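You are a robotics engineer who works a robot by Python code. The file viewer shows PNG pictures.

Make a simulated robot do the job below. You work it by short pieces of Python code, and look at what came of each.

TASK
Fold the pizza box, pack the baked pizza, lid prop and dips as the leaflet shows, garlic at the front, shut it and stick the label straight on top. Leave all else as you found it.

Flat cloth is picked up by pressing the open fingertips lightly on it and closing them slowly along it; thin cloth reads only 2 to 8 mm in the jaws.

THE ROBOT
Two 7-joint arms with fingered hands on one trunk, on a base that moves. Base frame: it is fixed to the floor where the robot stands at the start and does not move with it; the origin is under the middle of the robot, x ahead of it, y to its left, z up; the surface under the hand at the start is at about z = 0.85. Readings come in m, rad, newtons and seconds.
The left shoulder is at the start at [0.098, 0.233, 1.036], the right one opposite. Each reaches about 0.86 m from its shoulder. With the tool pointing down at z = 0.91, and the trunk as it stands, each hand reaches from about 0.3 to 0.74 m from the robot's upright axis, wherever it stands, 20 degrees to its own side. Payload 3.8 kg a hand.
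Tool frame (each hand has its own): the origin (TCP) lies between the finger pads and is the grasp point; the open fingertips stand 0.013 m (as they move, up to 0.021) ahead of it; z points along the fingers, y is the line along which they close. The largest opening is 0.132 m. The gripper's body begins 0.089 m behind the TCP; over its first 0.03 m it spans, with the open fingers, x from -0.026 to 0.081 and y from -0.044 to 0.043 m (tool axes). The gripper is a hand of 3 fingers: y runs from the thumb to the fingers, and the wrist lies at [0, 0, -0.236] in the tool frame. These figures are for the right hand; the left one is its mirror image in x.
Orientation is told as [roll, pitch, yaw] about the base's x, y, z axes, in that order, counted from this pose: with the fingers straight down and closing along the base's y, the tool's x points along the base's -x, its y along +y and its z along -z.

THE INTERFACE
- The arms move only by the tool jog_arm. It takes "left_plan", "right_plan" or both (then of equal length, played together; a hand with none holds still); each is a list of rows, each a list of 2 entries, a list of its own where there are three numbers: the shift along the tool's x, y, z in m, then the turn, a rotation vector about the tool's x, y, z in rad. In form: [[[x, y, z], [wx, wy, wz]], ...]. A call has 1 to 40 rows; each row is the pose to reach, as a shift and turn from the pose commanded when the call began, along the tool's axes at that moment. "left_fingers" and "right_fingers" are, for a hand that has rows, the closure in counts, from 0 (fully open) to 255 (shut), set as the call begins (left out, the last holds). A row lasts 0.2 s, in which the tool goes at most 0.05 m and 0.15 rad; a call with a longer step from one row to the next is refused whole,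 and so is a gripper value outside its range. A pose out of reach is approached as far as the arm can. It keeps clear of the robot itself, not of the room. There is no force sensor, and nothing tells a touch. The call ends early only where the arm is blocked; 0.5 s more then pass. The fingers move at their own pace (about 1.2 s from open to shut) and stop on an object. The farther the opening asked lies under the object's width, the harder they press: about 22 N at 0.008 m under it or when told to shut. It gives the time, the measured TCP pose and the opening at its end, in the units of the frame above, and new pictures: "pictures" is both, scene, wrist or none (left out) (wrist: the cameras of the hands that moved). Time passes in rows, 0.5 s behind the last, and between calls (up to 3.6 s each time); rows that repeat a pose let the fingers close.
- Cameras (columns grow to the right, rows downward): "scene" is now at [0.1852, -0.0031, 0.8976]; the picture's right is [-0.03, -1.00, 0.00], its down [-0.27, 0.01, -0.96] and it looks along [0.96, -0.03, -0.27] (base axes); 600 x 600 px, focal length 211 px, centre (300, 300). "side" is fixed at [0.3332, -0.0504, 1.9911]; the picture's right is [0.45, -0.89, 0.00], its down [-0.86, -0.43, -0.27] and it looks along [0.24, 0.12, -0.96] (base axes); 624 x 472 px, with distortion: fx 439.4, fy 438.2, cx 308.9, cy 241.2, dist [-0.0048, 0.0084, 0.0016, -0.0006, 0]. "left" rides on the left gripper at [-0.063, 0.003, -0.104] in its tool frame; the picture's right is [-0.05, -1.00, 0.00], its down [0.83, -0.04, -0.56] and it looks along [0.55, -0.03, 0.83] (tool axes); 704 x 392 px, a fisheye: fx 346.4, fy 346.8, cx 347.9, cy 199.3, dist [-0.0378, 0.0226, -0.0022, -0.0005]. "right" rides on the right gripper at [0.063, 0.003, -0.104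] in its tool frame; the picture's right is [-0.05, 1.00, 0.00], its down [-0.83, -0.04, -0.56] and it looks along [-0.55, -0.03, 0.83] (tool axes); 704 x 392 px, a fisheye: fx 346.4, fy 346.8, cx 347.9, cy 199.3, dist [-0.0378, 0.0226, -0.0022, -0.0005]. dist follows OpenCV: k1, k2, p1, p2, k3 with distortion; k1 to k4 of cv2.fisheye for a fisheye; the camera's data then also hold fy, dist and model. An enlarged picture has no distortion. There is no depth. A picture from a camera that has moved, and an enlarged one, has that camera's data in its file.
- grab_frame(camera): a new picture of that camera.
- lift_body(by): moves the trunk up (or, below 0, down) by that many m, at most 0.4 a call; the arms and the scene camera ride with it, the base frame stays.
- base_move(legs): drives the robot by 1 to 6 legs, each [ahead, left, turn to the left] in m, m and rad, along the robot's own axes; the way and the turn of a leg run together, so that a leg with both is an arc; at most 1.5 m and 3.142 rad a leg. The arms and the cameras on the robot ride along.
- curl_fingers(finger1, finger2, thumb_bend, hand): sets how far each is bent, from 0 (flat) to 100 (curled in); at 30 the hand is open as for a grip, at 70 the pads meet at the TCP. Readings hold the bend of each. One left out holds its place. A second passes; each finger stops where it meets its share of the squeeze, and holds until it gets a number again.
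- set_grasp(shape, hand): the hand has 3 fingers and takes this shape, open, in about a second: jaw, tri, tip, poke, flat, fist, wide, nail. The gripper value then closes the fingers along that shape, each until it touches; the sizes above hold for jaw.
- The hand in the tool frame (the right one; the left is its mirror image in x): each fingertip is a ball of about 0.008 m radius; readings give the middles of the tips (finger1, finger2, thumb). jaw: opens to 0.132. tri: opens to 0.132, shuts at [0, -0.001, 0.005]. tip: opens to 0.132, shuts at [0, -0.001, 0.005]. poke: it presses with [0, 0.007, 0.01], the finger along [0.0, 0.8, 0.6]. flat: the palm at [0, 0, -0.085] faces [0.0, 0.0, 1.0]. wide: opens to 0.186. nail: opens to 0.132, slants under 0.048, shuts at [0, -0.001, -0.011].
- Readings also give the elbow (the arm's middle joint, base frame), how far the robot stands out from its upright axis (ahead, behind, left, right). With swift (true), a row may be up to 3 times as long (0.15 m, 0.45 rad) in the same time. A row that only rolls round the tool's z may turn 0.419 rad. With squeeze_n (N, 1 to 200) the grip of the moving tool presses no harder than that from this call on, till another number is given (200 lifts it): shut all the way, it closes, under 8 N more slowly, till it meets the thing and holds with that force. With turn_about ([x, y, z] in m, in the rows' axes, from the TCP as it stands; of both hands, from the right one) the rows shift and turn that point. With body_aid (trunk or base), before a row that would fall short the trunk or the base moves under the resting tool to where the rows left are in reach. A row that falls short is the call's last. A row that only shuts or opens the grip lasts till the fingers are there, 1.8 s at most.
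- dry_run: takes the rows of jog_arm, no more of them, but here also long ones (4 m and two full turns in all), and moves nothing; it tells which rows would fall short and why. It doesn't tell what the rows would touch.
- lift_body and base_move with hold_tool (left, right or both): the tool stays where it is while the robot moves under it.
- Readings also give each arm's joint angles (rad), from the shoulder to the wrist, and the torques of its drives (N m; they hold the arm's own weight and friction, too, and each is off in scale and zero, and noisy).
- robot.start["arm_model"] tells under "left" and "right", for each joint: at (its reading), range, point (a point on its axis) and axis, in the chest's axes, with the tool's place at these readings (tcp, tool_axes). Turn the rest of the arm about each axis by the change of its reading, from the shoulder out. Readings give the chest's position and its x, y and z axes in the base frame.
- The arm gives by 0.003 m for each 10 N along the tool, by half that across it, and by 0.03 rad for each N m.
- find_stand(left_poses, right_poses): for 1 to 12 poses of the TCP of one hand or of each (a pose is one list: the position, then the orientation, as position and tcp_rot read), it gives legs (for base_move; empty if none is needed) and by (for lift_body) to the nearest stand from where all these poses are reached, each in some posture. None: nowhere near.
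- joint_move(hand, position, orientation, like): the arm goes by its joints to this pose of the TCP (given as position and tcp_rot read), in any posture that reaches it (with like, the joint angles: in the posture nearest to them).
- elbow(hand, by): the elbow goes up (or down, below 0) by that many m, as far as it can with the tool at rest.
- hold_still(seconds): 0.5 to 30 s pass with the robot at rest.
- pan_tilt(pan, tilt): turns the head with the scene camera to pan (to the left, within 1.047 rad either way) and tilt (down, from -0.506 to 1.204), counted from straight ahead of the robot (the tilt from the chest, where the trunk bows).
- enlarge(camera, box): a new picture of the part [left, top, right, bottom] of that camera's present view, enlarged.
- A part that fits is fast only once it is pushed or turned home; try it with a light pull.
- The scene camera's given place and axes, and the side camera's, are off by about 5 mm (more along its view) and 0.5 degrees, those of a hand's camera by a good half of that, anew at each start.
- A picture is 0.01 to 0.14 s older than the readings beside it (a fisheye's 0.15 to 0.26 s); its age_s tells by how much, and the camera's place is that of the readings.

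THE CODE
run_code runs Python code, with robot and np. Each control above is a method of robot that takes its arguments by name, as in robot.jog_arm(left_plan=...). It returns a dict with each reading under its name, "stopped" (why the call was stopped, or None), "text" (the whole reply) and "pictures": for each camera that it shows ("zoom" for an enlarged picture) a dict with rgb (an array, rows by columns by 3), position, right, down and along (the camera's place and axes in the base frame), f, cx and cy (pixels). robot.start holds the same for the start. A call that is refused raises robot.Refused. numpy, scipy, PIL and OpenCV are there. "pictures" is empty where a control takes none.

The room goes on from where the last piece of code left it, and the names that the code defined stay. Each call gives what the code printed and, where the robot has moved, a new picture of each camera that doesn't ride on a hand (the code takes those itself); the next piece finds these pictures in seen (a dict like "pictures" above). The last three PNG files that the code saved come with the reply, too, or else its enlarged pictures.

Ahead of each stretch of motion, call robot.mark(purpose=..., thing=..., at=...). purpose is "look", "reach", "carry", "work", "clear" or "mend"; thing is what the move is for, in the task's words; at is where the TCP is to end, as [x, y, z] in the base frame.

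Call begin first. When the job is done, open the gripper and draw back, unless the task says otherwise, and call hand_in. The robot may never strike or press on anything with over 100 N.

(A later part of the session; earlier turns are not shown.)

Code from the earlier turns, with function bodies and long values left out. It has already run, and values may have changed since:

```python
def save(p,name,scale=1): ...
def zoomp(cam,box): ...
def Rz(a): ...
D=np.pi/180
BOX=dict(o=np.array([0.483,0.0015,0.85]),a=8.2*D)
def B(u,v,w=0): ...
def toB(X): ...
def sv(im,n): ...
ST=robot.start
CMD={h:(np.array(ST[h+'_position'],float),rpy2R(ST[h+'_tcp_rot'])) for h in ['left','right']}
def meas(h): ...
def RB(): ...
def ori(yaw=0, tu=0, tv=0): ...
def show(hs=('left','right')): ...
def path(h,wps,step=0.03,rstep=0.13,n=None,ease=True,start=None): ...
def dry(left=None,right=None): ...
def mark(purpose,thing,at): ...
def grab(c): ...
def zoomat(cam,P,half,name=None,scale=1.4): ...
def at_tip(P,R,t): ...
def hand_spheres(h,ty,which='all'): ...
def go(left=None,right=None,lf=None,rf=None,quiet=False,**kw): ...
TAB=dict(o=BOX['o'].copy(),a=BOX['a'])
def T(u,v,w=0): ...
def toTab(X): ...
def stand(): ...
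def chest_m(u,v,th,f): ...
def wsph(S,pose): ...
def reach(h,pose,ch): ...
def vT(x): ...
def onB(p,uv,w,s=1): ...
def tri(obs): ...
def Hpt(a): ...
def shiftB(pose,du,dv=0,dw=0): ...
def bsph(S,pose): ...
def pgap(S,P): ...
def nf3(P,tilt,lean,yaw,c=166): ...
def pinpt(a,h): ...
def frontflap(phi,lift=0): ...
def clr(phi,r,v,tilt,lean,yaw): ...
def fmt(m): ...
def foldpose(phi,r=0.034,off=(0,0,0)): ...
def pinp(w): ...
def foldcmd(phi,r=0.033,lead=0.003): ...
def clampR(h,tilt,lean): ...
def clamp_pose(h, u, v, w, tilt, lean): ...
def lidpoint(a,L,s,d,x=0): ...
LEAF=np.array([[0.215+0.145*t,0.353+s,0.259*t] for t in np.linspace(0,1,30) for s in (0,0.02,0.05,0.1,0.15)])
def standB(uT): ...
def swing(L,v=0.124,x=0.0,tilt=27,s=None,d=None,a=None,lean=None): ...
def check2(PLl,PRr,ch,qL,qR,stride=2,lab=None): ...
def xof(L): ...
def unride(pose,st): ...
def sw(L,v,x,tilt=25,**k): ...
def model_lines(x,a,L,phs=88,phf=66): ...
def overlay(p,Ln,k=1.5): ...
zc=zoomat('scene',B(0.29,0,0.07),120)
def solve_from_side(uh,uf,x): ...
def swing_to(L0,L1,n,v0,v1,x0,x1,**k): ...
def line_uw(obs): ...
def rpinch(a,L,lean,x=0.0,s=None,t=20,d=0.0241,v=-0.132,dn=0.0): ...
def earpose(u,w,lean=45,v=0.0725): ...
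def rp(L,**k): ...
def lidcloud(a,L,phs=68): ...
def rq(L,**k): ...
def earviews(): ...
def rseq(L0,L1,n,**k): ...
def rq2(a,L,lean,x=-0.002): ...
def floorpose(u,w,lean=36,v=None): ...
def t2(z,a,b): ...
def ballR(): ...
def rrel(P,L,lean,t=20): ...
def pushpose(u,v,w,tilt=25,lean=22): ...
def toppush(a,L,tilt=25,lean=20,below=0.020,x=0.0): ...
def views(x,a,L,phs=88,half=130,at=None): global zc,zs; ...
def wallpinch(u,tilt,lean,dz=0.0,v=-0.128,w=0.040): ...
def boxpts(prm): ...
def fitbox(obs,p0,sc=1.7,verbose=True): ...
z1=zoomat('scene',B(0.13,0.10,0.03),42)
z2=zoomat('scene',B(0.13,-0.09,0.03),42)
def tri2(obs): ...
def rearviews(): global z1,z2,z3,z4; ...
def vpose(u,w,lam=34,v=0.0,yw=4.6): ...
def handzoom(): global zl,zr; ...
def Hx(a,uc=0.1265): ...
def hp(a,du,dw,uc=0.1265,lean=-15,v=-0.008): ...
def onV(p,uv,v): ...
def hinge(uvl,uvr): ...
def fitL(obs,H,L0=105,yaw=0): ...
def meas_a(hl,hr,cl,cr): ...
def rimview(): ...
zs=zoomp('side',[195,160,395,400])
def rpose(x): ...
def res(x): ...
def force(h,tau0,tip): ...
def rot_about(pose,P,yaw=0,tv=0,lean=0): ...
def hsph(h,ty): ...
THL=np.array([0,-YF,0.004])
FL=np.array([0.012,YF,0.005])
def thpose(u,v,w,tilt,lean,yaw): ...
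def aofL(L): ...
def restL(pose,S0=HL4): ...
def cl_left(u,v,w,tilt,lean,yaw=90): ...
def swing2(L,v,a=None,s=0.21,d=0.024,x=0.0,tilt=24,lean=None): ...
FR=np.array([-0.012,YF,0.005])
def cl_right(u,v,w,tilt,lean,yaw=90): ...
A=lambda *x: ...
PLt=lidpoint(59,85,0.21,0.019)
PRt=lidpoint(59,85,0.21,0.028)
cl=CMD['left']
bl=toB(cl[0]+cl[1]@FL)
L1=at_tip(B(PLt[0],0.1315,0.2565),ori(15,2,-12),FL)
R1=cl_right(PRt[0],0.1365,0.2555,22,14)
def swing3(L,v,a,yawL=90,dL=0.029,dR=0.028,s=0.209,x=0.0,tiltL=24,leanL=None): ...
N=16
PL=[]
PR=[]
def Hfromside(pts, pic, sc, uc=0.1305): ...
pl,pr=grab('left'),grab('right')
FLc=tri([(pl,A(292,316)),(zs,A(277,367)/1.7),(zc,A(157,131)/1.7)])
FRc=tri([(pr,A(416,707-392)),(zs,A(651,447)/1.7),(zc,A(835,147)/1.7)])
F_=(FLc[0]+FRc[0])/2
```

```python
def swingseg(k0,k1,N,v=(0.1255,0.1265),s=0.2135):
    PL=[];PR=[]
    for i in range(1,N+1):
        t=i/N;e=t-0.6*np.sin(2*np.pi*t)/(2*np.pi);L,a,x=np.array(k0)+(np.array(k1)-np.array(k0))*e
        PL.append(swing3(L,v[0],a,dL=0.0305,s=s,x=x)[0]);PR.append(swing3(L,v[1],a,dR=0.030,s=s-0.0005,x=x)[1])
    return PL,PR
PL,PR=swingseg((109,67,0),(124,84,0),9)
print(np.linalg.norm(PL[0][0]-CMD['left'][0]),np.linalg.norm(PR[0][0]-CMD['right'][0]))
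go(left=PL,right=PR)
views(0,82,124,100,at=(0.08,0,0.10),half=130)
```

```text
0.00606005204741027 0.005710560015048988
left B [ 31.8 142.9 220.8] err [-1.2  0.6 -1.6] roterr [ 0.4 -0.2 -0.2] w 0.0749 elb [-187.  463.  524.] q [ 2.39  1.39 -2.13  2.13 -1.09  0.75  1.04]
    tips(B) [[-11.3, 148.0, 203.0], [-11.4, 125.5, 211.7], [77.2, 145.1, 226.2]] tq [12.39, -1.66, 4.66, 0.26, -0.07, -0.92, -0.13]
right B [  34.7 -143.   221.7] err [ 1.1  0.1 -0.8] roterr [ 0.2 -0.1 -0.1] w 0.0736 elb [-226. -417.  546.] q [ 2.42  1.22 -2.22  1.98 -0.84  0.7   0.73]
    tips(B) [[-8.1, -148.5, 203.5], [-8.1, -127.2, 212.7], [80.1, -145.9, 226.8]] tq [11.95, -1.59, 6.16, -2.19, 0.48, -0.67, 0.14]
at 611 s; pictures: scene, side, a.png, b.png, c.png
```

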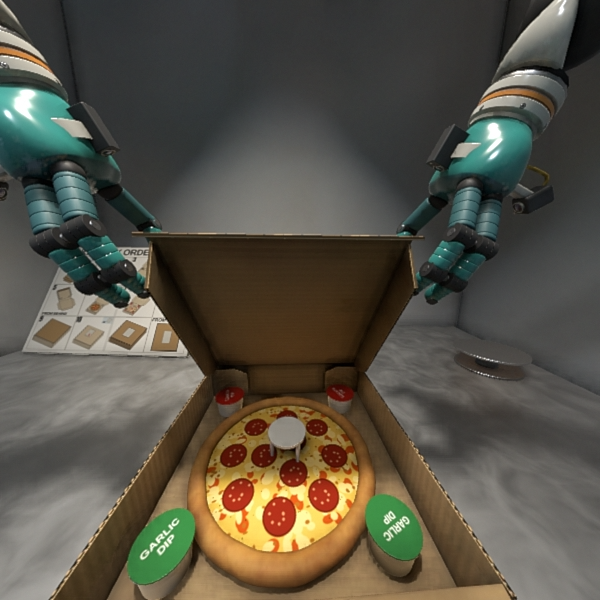

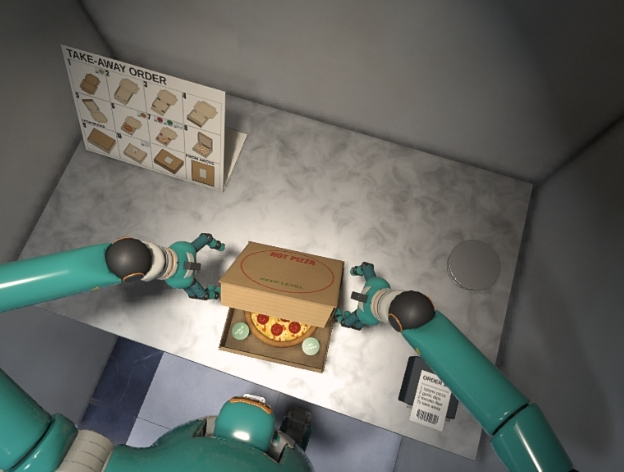

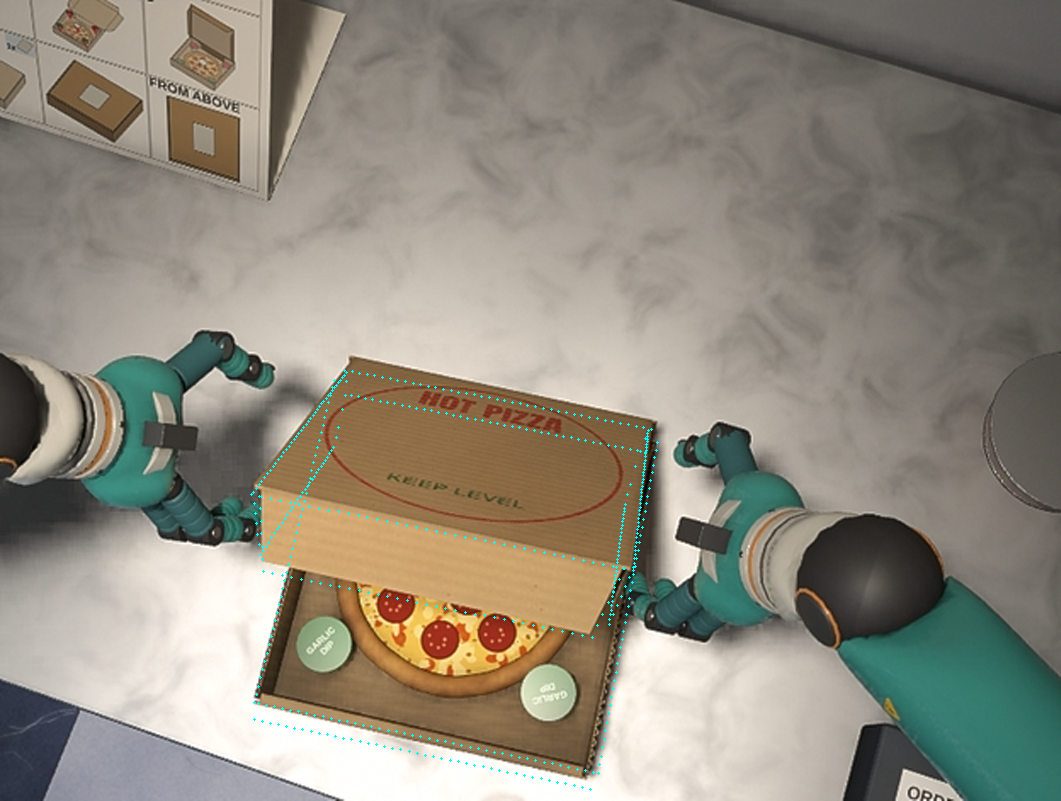

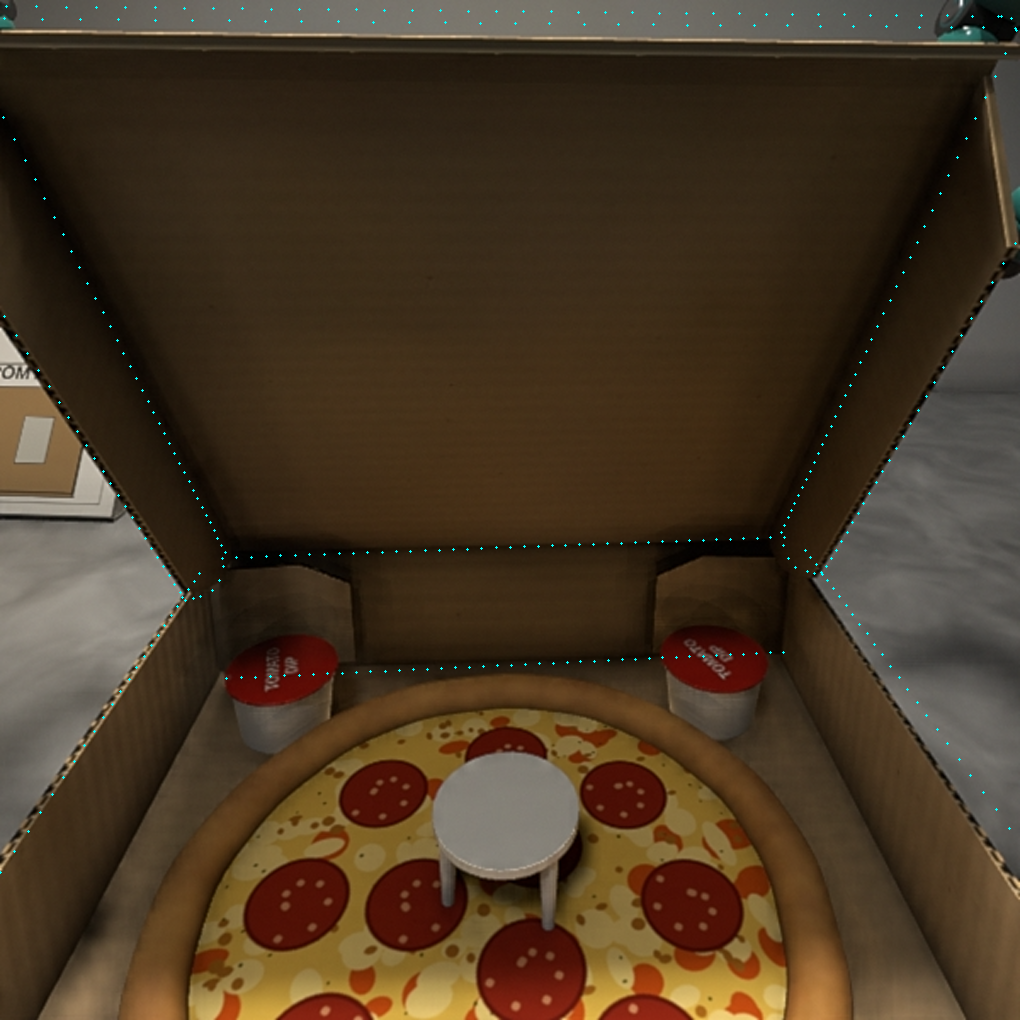

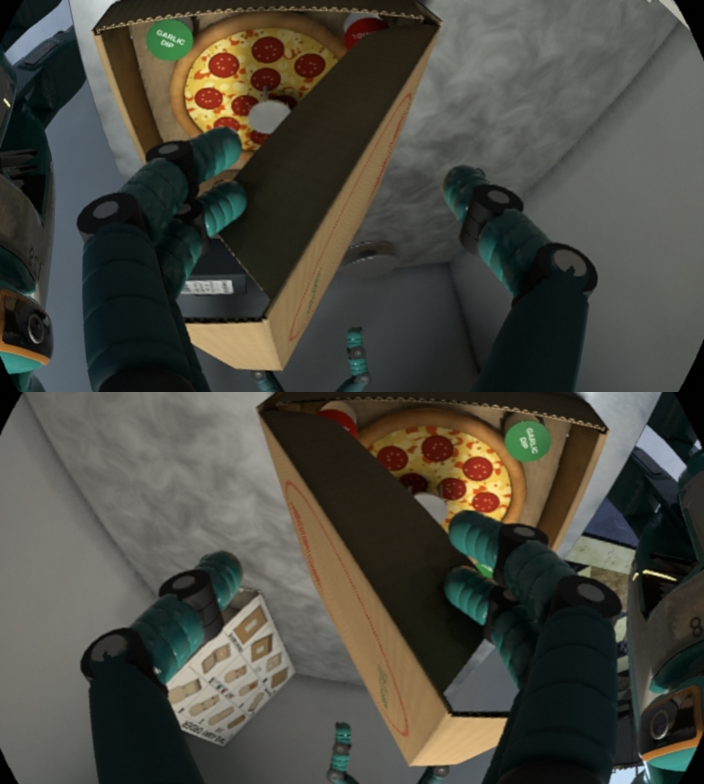

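```python
def lidstate(hl,hr,fl_s,fr_s,fl_w,fr_w,riml,rimr):
    global pl,pr
    pl,pr=grab('left'),grab('right')
    r1,r2=onB(zs,riml,0.058,1.7),onB(zs,rimr,0.058,1.7);dx=(r1[0]+r2[0])/2+0.1293;print('box dx %.4f dv %.4f yaw %.1f'%(dx,(r1[1]+r2[1])/2-0.002,np.degrees(np.arctan2(r2[0]-r1[0]+0.0025,0.255))))
    Hs=Hfromside([hl,hr],zs,1.7,0.1305+dx);print(Hs);aa=(Hs[0][0]+Hs[1][0])/2+1
    a_=tri([(pl,A(*fl_w)),(zs,A(*fl_s)/1.7)]);b_=tri([(pr,A(*fr_w)),(zs,A(*fr_s)/1.7)]);print(a_,b_);F_=(a_[0]+b_[0])/2
    H=Hx(aa,0.129+dx);L=np.degrees(np.arctan2(F_[2]-H[1],F_[0]-H[0]));e=A(np.cos(L*D),np.sin(L*D));n=A(-e[1],e[0]);o=[]
    for h,t in (('left',FL),('right',FR)):
        p,R=meas(h);X=toB(p+R@t)[[0,2]]-H;o.append((round(X@e,4),round(X@n,4)))
    print('a',aa,'L',round(L,1),'len',round(np.hypot(F_[2]-H[1],F_[0]-H[0]),4),o)
lidstate((351,357),(656,421),(255,482),(631,570),(267,319),(450,713-392),(255,702),(587,776))
def cornerviews():
    global z1,z2
    z1=zoomat('scene',B(0.10,0.115,0.05),34);z2=zoomat('scene',B(0.10,-0.115,0.05),34)
    im=np.hstack([z1['rgb'],z2['rgb']]).astype(float);sv(np.clip(255*(im/255)**0.6*1.15,0,255).astype(np.uint8),'a.png')
    a_=zoomat('left',B(0.10,0.125,0.055),70);b_=zoomat('right',B(0.10,-0.125,0.055),70);im=np.hstack([a_['rgb'],b_['rgb']]).astype(float);sv(np.clip(255*(im/255)**0.6*1.15,0,255).astype(np.uint8),'b.png')
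cornerviews()
```

```text
box dx -0.0016 dv 0.0008 yaw -0.4
[(69.9, array([0.148 , 0.1219, 0.0542])), (75.2, array([ 0.1431, -0.1281,  0.0556]))]
(array([0.0017, 0.1226, 0.2618]), array([0.0021, 0.0021])) (array([-0.0055, -0.1219,  0.2604]), array([0.0008, 0.0008]))
a 73.55000000000001 L 124.9 len 0.2528 [(0.2181, 0.0356), (0.2171, 0.0326)]
at 611 s; pictures: a.png, b.png
```

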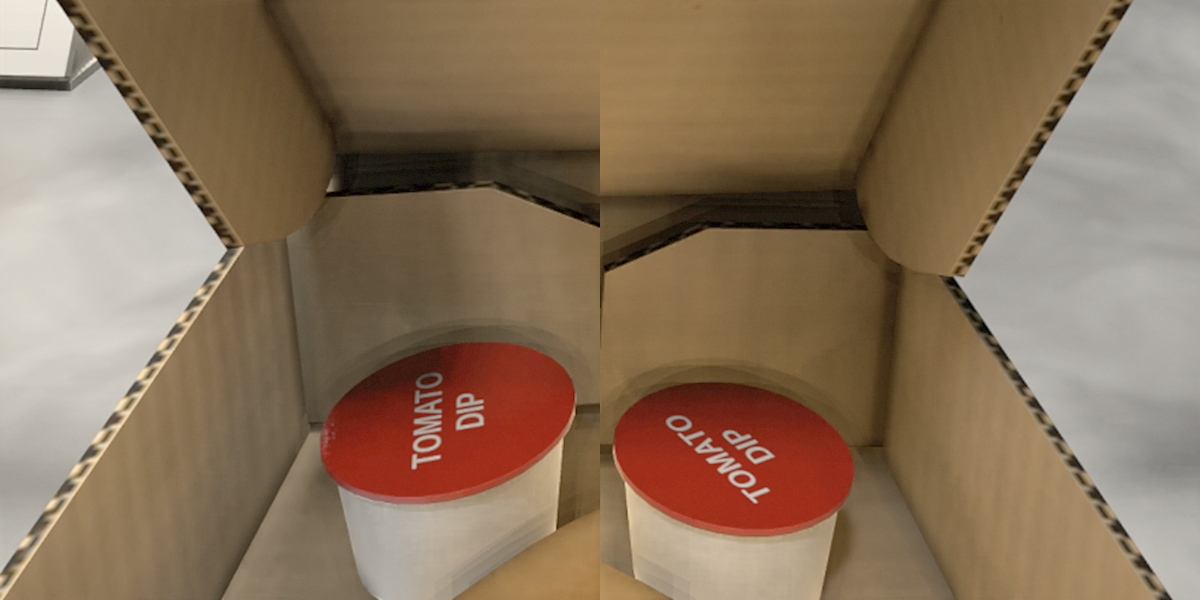

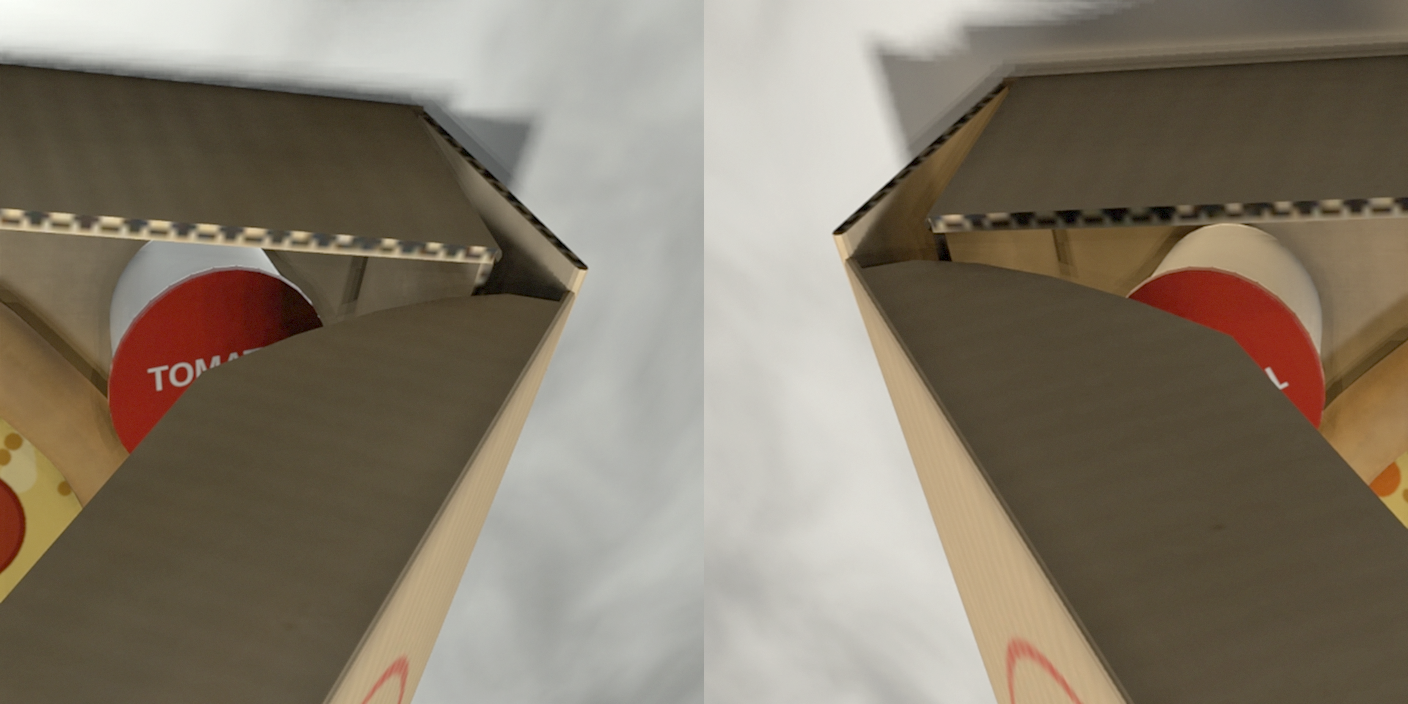

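```python
def swingseg(k0,k1,N,s=0.2175,dL=0.034,dR=0.033):
    PL=[];PR=[]
    for i in range(1,N+1):
        t=i/N;e=t-0.6*np.sin(2*np.pi*t)/(2*np.pi);L,a,x,v=np.array(k0)+(np.array(k1)-np.array(k0))*e
        PL.append(swing3(L,v,a,dL=dL,s=s,x=x)[0]);PR.append(swing3(L,v+0.001,a,dR=dR,s=s-0.0005,x=x)[1])
    return PL,PR
PL,PR=swingseg((125,76,-0.002,0.1255),(147,83,-0.002,0.1245),9)
print(toB(PL[0][0])-toB(CMD['left'][0]),toB(PR[0][0])-toB(CMD['right'][0]))
go(left=PL,right=PR)
zs=zoomp('side',[195,130,415,380]);cornerviews();sv(overlay(zs,model_lines(-0.002,81,147,100),1.7),'c.png')
```

```text
[-0.00576227 -0.00013494 -0.00564404] [-0.00535378  0.00013159 -0.00532549]
left B [-25.  140.4 149.3] err [-1.5  0.4 -0.1] roterr [-0.1  0.3  0. ] w 0.0742 elb [-178.  467.  504.] q [ 2.28  1.39 -2.19  2.31 -1.3   0.61  1.22]
    tips(B) [[-69.1, 146.5, 134.7], [-68.2, 124.6, 142.4], [20.7, 141.6, 151.3]] tq [11.85, -1.47, 3.08, 1.44, -0.44, -0.46, -0.11]
right B [ -21.5 -139.5  148.9] err [ 1.   1.4 -1.3] roterr [-0.2 -0.2 -0.2] w 0.0738 elb [-217. -430.  517.] q [ 2.3   1.25 -2.22  2.18 -1.08  0.59  0.92]
    tips(B) [[-65.3, -146.2, 133.6], [-65.2, -124.8, 142.6], [24.2, -141.1, 151.0]] tq [10.82, -0.47, 5.22, -1.73, -0.01, -0.4, 0.06]
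at 614 s; pictures: scene, side, a.png, b.png, c.png
```

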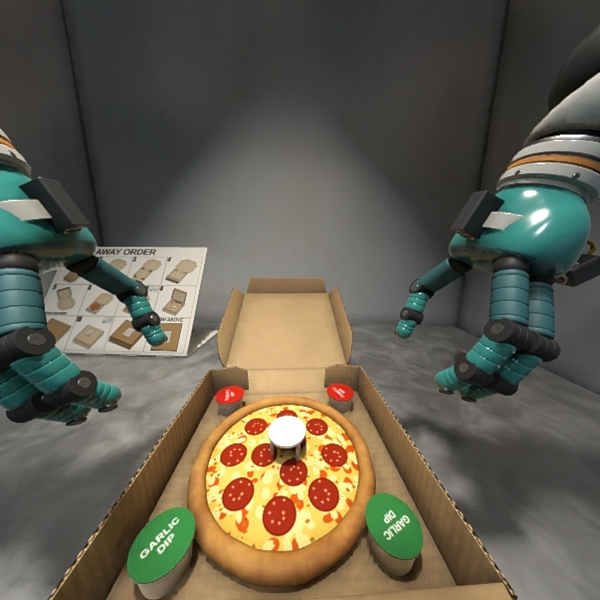

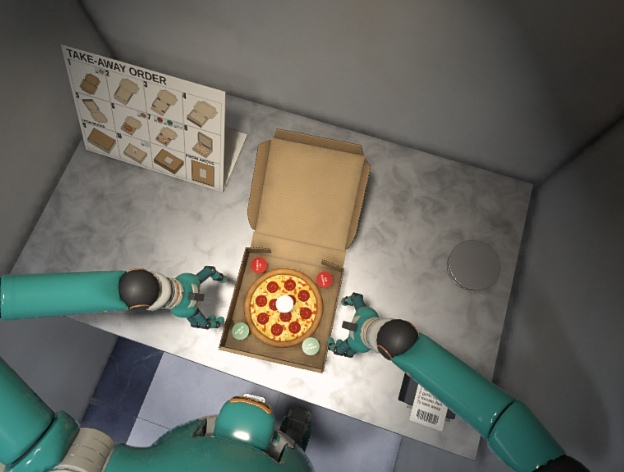

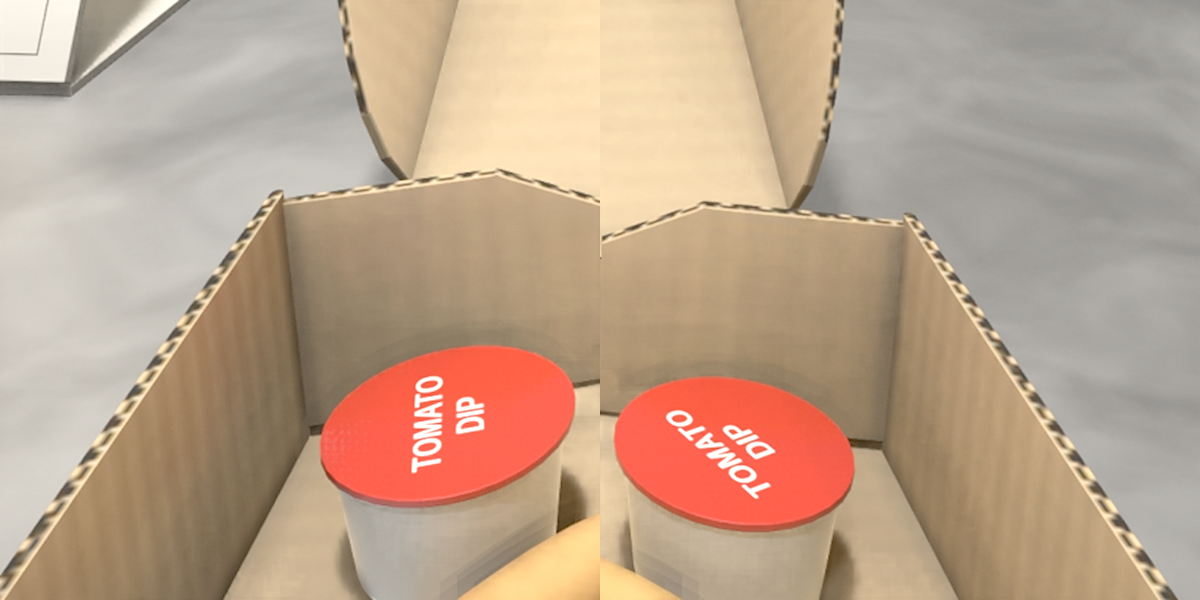

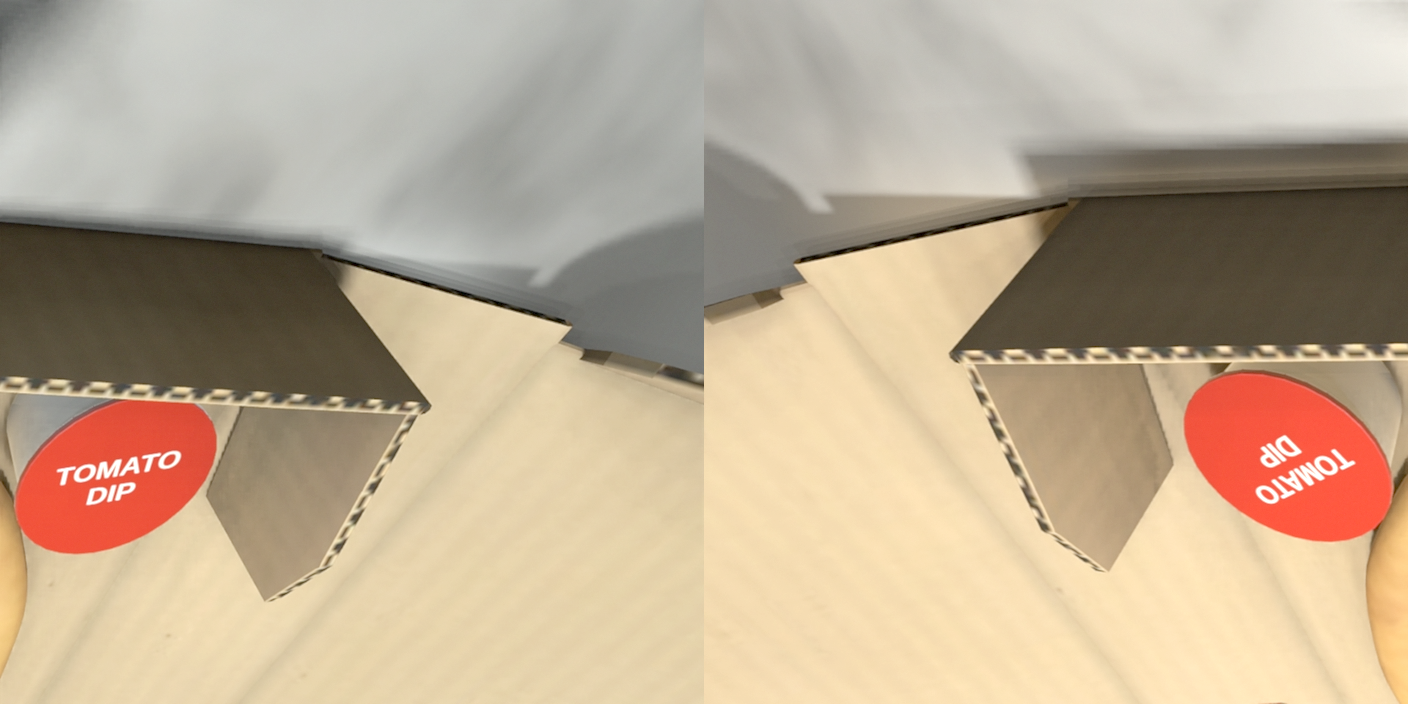

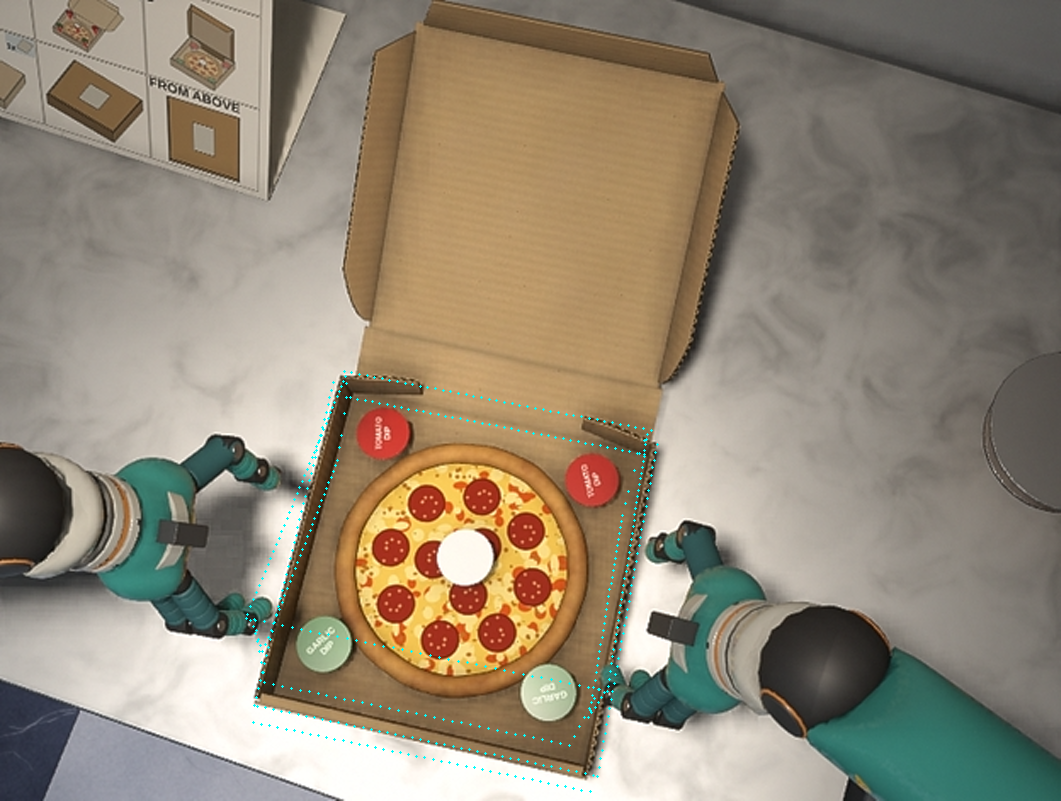

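```python
zs=zoomp('side',[195,100,415,380]);zc=zoomat('scene',B(0.15,0,0.09),110)
save(zs,'a.png',1.7);save(zc,'b.png',1.7);sv(np.vstack([grab('left')['rgb'],grab('right')['rgb']]),'c.png')
```

```text
at 614 s; pictures: a.png, b.png, c.png
```

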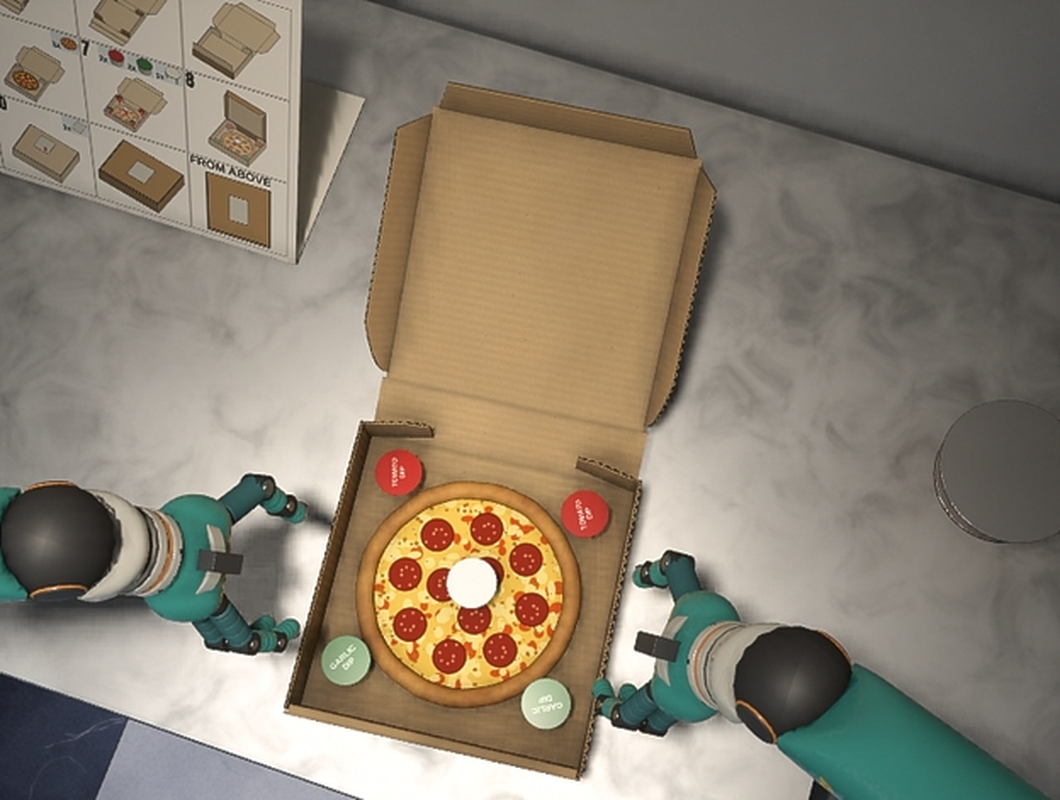

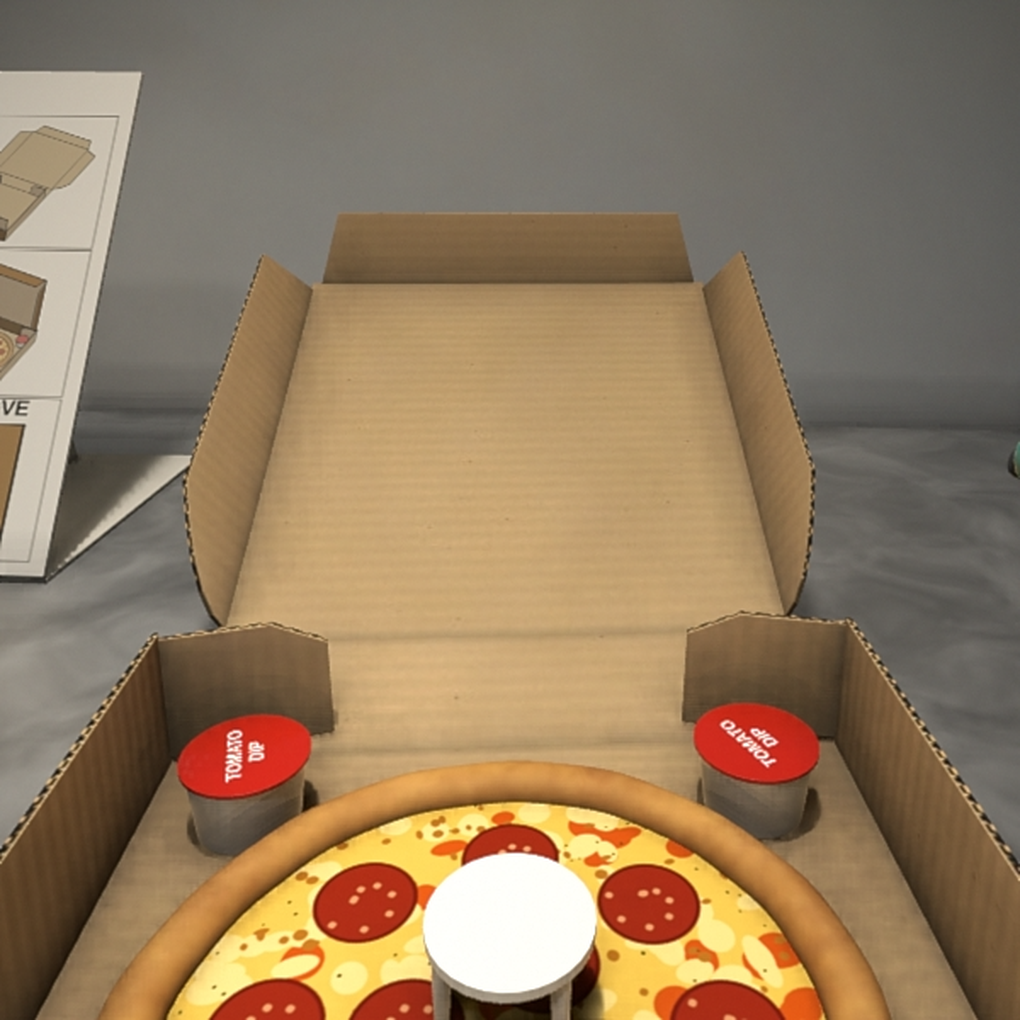

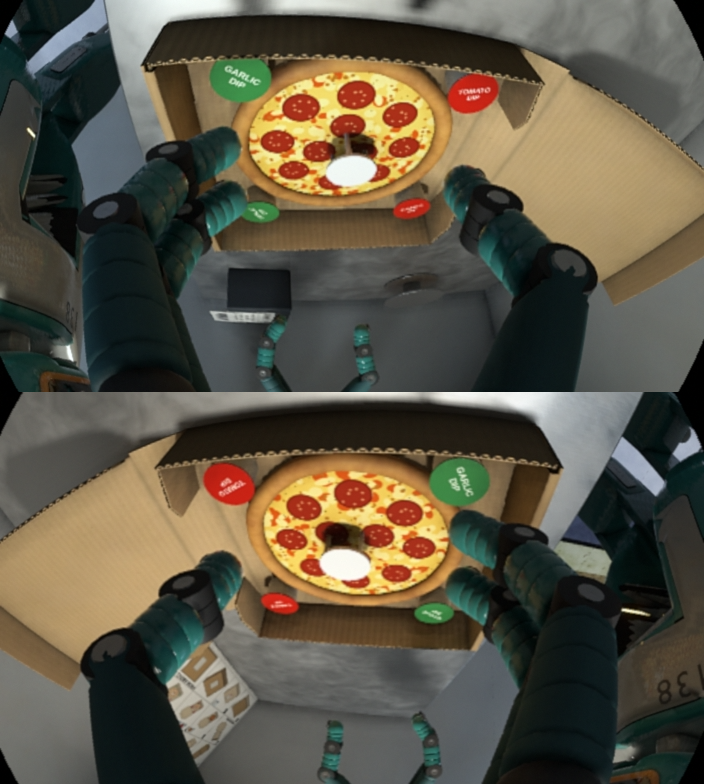

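```python
def boxpts(prm):
    ou,ov,yw,a,L,pl_,pr_,pf=prm
    C=np.array([0.129,0.002]);H=C+0.054*np.array([np.cos(a*D),np.sin(a*D)]);e=np.array([np.cos(L*D),np.sin(L*D)]);n=np.array([-e[1],e[0]])
    F=H+0.2525*e;Tp=F+0.0455*(e*np.cos(pf*D)+n*np.sin(pf*D));o={}
    for sg,nm,ph in ((1,'l',pl_),(-1,'r',pr_)):
        o['rim'+nm]=(-0.132,sg*0.128,0.058);o['wall'+nm]=(0.127,sg*0.128,0.054)
        o['H'+nm]=(H[0],sg*0.125,H[1]);o['F'+nm]=(F[0],sg*0.1225,F[1]);o['T'+nm]=(Tp[0],sg*0.105,Tp[1])
        for k,s in (('far',0.226),('near',0.055)):
            q=H+s*e+0.045*np.sin(ph*D)*n;o[k+nm]=(q[0],sg*(0.1225+0.045*np.cos(ph*D)),q[1])
    c,s=np.cos(yw*D),np.sin(yw*D)
    return {k:B(ou+c*p[0]-s*p[1],ov+s*p[0]+c*p[1],p[2]) for k,p in o.items()}
o1={'riml':(285,712),'rimr':(579,779),'walll':(361,422),'wallr':(640,480),'Hl':(382,377),'Hr':(647,431),'Fl':(434,108),'Fr':(702,159),'farl':(396,128),'farr':(717,190),'nearl':(366,320),'Tl':(449,82),'Tr':(690,129)}
o2={'walll':(156,634),'wallr':(851,620),'Fl':(314,283),'Fr':(703,281),'farl':(261,256),'farr':(744,252),'nearl':(185,480),'nearr':(814,470),'Tl':(338,214),'Tr':(678,213)}
s=fitbox([(zs,o1,0),(zc,o2,1)],[0,0,0,18,30,62,62,66]);print(s.fun[:-10].round(0))
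print('leaflet edge in BOX',toB(T(0.215,0.353,0)).round(3),toB(T(0.36,0.353,0.259)).round(3),LEAF.shape)
```

```text
ou,ov,yaw,a,L,phl,phr,phf [0.0024 0.0016] [-1.4 20.7 27.2 63.3 69.3 61.8] bias [-8.1  2.5] rms 1.5
[-3. -3.  1. -1.  0. -2.  0.  1.  1.  0. -1.  2. -1. -3.  1.  0.  1.  2. -1.  4. -1.  1.  0. -0. -1.  1.  2.  2. -1. -2. -1.  3. -1.  1.  0.  2. -0. -0.  0.  1.  1. -3.  0. -2. -2. -2.]
leaflet edge in BOX [0.292 0.243 0.   ] [0.436 0.224 0.259] (150, 3)
at 614 s; pictures: none, as the robot has not moved
```

```python
import inspect
s_=grab('side');save(s_,'a.png',1.7);c_=grab('scene');save(c_,'b.png',1.7);sv(np.vstack([grab('left')['rgb'],grab('right')['rgb']]),'c.png');show();stand()
```

```text
left B [-25.  140.4 149.3] err [-1.5  0.4 -0.1] roterr [-0.1  0.3  0. ] w 0.0742 elb [-178.  467.  504.] q [ 2.28  1.39 -2.19  2.31 -1.3   0.61  1.22]
    tips(B) [[-69.1, 146.5, 134.7], [-68.2, 124.6, 142.4], [20.7, 141.6, 151.3]] tq [11.85, -1.47, 3.08, 1.44, -0.44, -0.46, -0.11]
right B [ -21.5 -139.5  148.9] err [ 1.   1.4 -1.3] roterr [-0.2 -0.2 -0.2] w 0.0738 elb [-217. -430.  517.] q [ 2.3   1.25 -2.22  2.18 -1.08  0.59  0.92]
    tips(B) [[-65.3, -146.2, 133.6], [-65.2, -124.8, 142.6], [24.2, -141.1, 151.0]] tq [10.82, -0.47, 5.22, -1.73, -0.01, -0.4, 0.06]
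stand [-0.451  0.042] 3.1 out [0.466, 0.28, 0.542, 0.51]
at 614 s; pictures: a.png, b.png, c.png
```

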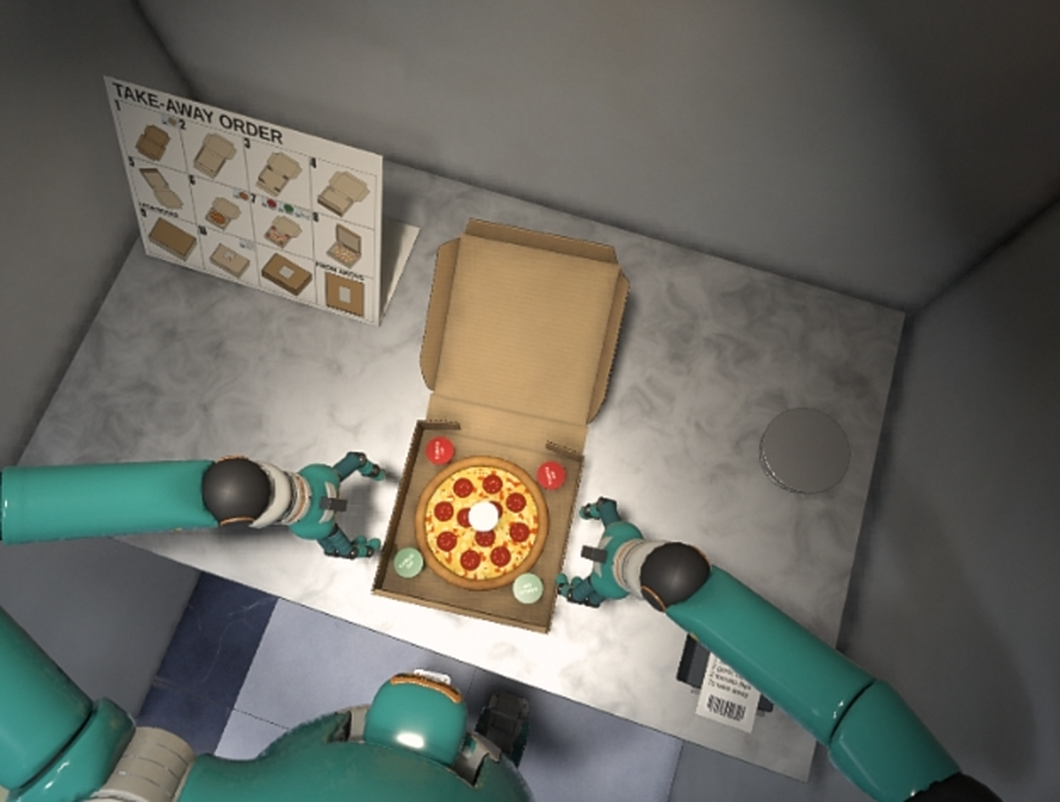

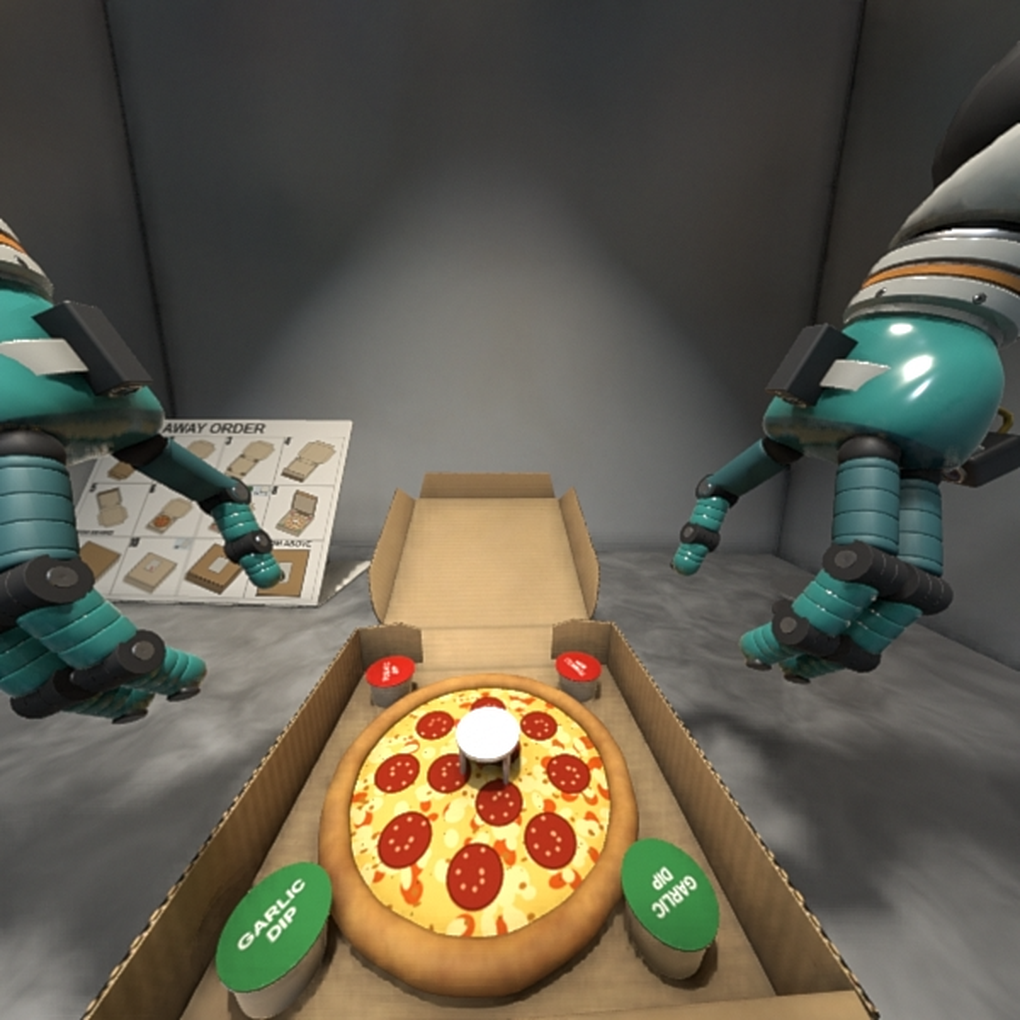

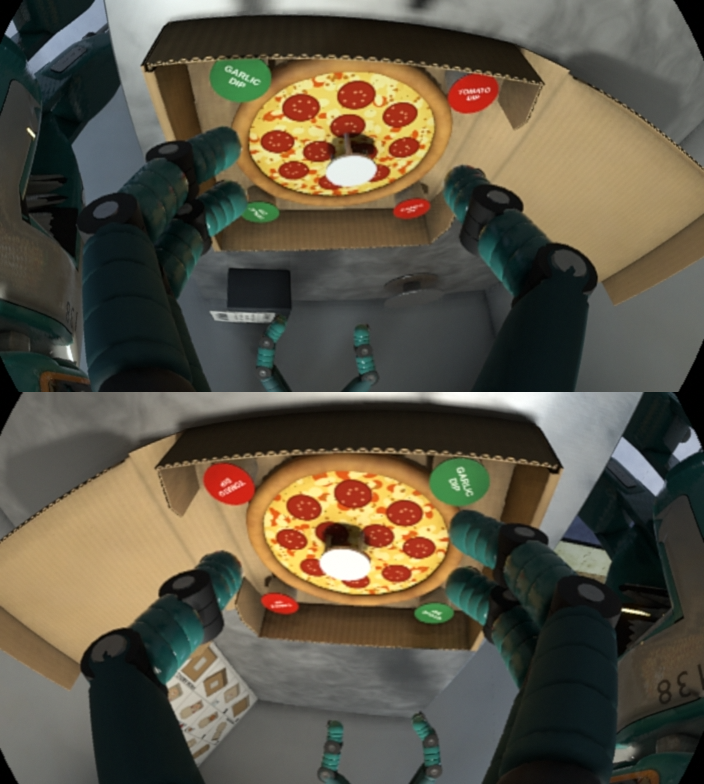

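```python
import linecache,re
ks=sorted([k for k in linecache.cache if re.search(r'code\d+',k)],key=lambda k:int(re.search(r'(\d+)',k).group(1)))
print(len(ks),ks[-3:])
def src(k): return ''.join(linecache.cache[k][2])
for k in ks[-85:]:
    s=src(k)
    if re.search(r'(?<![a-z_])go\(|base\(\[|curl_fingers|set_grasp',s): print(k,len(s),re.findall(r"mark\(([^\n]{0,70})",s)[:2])
```

```text
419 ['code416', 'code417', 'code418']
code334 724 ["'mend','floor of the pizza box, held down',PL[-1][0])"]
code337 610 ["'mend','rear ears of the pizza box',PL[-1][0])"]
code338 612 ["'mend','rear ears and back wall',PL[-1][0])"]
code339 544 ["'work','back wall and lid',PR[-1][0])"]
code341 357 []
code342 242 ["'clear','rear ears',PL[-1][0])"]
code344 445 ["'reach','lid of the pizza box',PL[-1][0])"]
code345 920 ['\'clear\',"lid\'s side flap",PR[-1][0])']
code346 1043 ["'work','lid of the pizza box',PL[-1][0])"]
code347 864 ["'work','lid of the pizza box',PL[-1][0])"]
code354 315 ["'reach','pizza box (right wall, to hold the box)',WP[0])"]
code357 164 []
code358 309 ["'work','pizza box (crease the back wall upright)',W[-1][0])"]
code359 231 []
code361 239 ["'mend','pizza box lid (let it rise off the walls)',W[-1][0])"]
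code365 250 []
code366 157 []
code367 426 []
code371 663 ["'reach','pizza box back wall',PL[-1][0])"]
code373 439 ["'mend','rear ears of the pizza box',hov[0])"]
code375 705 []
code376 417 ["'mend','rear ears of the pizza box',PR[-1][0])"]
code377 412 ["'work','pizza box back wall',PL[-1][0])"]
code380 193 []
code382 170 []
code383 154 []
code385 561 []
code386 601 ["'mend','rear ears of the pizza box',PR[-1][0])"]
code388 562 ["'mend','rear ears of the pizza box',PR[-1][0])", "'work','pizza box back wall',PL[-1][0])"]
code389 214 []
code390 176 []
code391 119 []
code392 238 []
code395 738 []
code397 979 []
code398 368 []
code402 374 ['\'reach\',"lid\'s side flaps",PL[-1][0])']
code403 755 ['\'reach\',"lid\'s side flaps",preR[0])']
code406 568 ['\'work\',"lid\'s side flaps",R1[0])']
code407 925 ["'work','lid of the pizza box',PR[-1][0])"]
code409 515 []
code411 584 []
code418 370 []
at 614 s; pictures: none, as the robot has not moved
```

```python
BOX['o']=B(0.0004,0.0016,0);BOX['a']-=1.4*D
print(toTab(BOX['o']),(BOX['a']-TAB['a'])/D)
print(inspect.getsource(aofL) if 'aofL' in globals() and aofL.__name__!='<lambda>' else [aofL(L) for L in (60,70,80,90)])
def yh(c): return 0.066*(1-c/255)+0.008
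def lidpose(a,L,s,v,tilt,lean,ty,d=-0.0095,roll=0):
    # left hand: inner finger ball behind the lid, closing direction in the lid plane
    z=(RB().T@ori(0,lean,-tilt))[:,2];n=np.array([-np.sin(L*D),0,np.cos(L*D)]);e=np.array([np.cos(L*D),0,np.sin(L*D)])
    y=np.cross(n,z);y/=np.linalg.norm(y)
    if y@e>0:y=-y
    x=np.cross(y,z);R=RB()@np.c_[x,y,z]@Rz(roll*D);P=Hpt(a)+s*e[[0,2]]+d*n[[0,2]]
    return at_tip(B(P[0],v,P[1]),R,[0.012,ty,0.005])
STN=(-0.375,0.063,1.5);ch2=chest_m(*STN,1.0)
def rep(pose,a,L,ty,phs=63):
    S=bsph(hsph('left',ty),pose);lc=lidcloud(a,L,phs);W=wsph(hsph('left',ty),pose)
    Sf=bsph(hand_spheres('left',ty,'fingers'),pose);St=bsph(hand_spheres('left',ty,'thumb'),pose);Sb=bsph(hand_spheres('left',ty,'body')[:-1],pose)
    al=np.vstack([lc['lid'],lc['back']])
    return 'lid f%.1f t%.1f b%.1f flap f%.1f t%.1f b%.1f table %.1f leaf %.1f d %.3f'%(*[pgap(X,al)*1e3 for X in (Sf,St,Sb)],*[pgap(X,lc['fl'])*1e3 for X in (Sf,St,Sb)],(S[:,2]-S[:,3]).min()*1e3,pgap(W,LEAF)*1e3,reach('left',pose,ch2)[0])
ty=yh(200)
for s in (0.07,0.085):
  for tilt,lean in ((55,15),(62,10),(68,10),(68,0)):
    for v in (0.112,):
        print(s,tilt,lean,v,rep(lidpose(21,27,s,v,tilt,lean,ty),21,27,ty))
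```

```text
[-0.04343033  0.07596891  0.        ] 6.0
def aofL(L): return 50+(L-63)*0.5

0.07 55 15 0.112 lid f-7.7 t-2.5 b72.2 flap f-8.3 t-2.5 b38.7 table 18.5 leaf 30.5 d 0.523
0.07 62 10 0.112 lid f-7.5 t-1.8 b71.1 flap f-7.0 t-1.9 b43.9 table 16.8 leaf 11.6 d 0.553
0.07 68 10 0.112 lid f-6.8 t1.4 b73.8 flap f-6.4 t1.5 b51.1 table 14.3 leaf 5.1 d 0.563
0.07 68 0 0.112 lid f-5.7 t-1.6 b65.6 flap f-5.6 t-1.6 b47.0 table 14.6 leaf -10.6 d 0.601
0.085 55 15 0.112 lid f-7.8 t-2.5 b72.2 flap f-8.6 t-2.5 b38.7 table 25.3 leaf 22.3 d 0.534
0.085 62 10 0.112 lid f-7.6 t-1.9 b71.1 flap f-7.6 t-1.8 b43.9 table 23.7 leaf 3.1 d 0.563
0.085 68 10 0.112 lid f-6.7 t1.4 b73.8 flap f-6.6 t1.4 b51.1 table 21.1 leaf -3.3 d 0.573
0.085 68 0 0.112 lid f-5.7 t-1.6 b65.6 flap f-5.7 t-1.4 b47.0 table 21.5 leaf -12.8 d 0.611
at 614 s; pictures: none, as the robot has not moved
```

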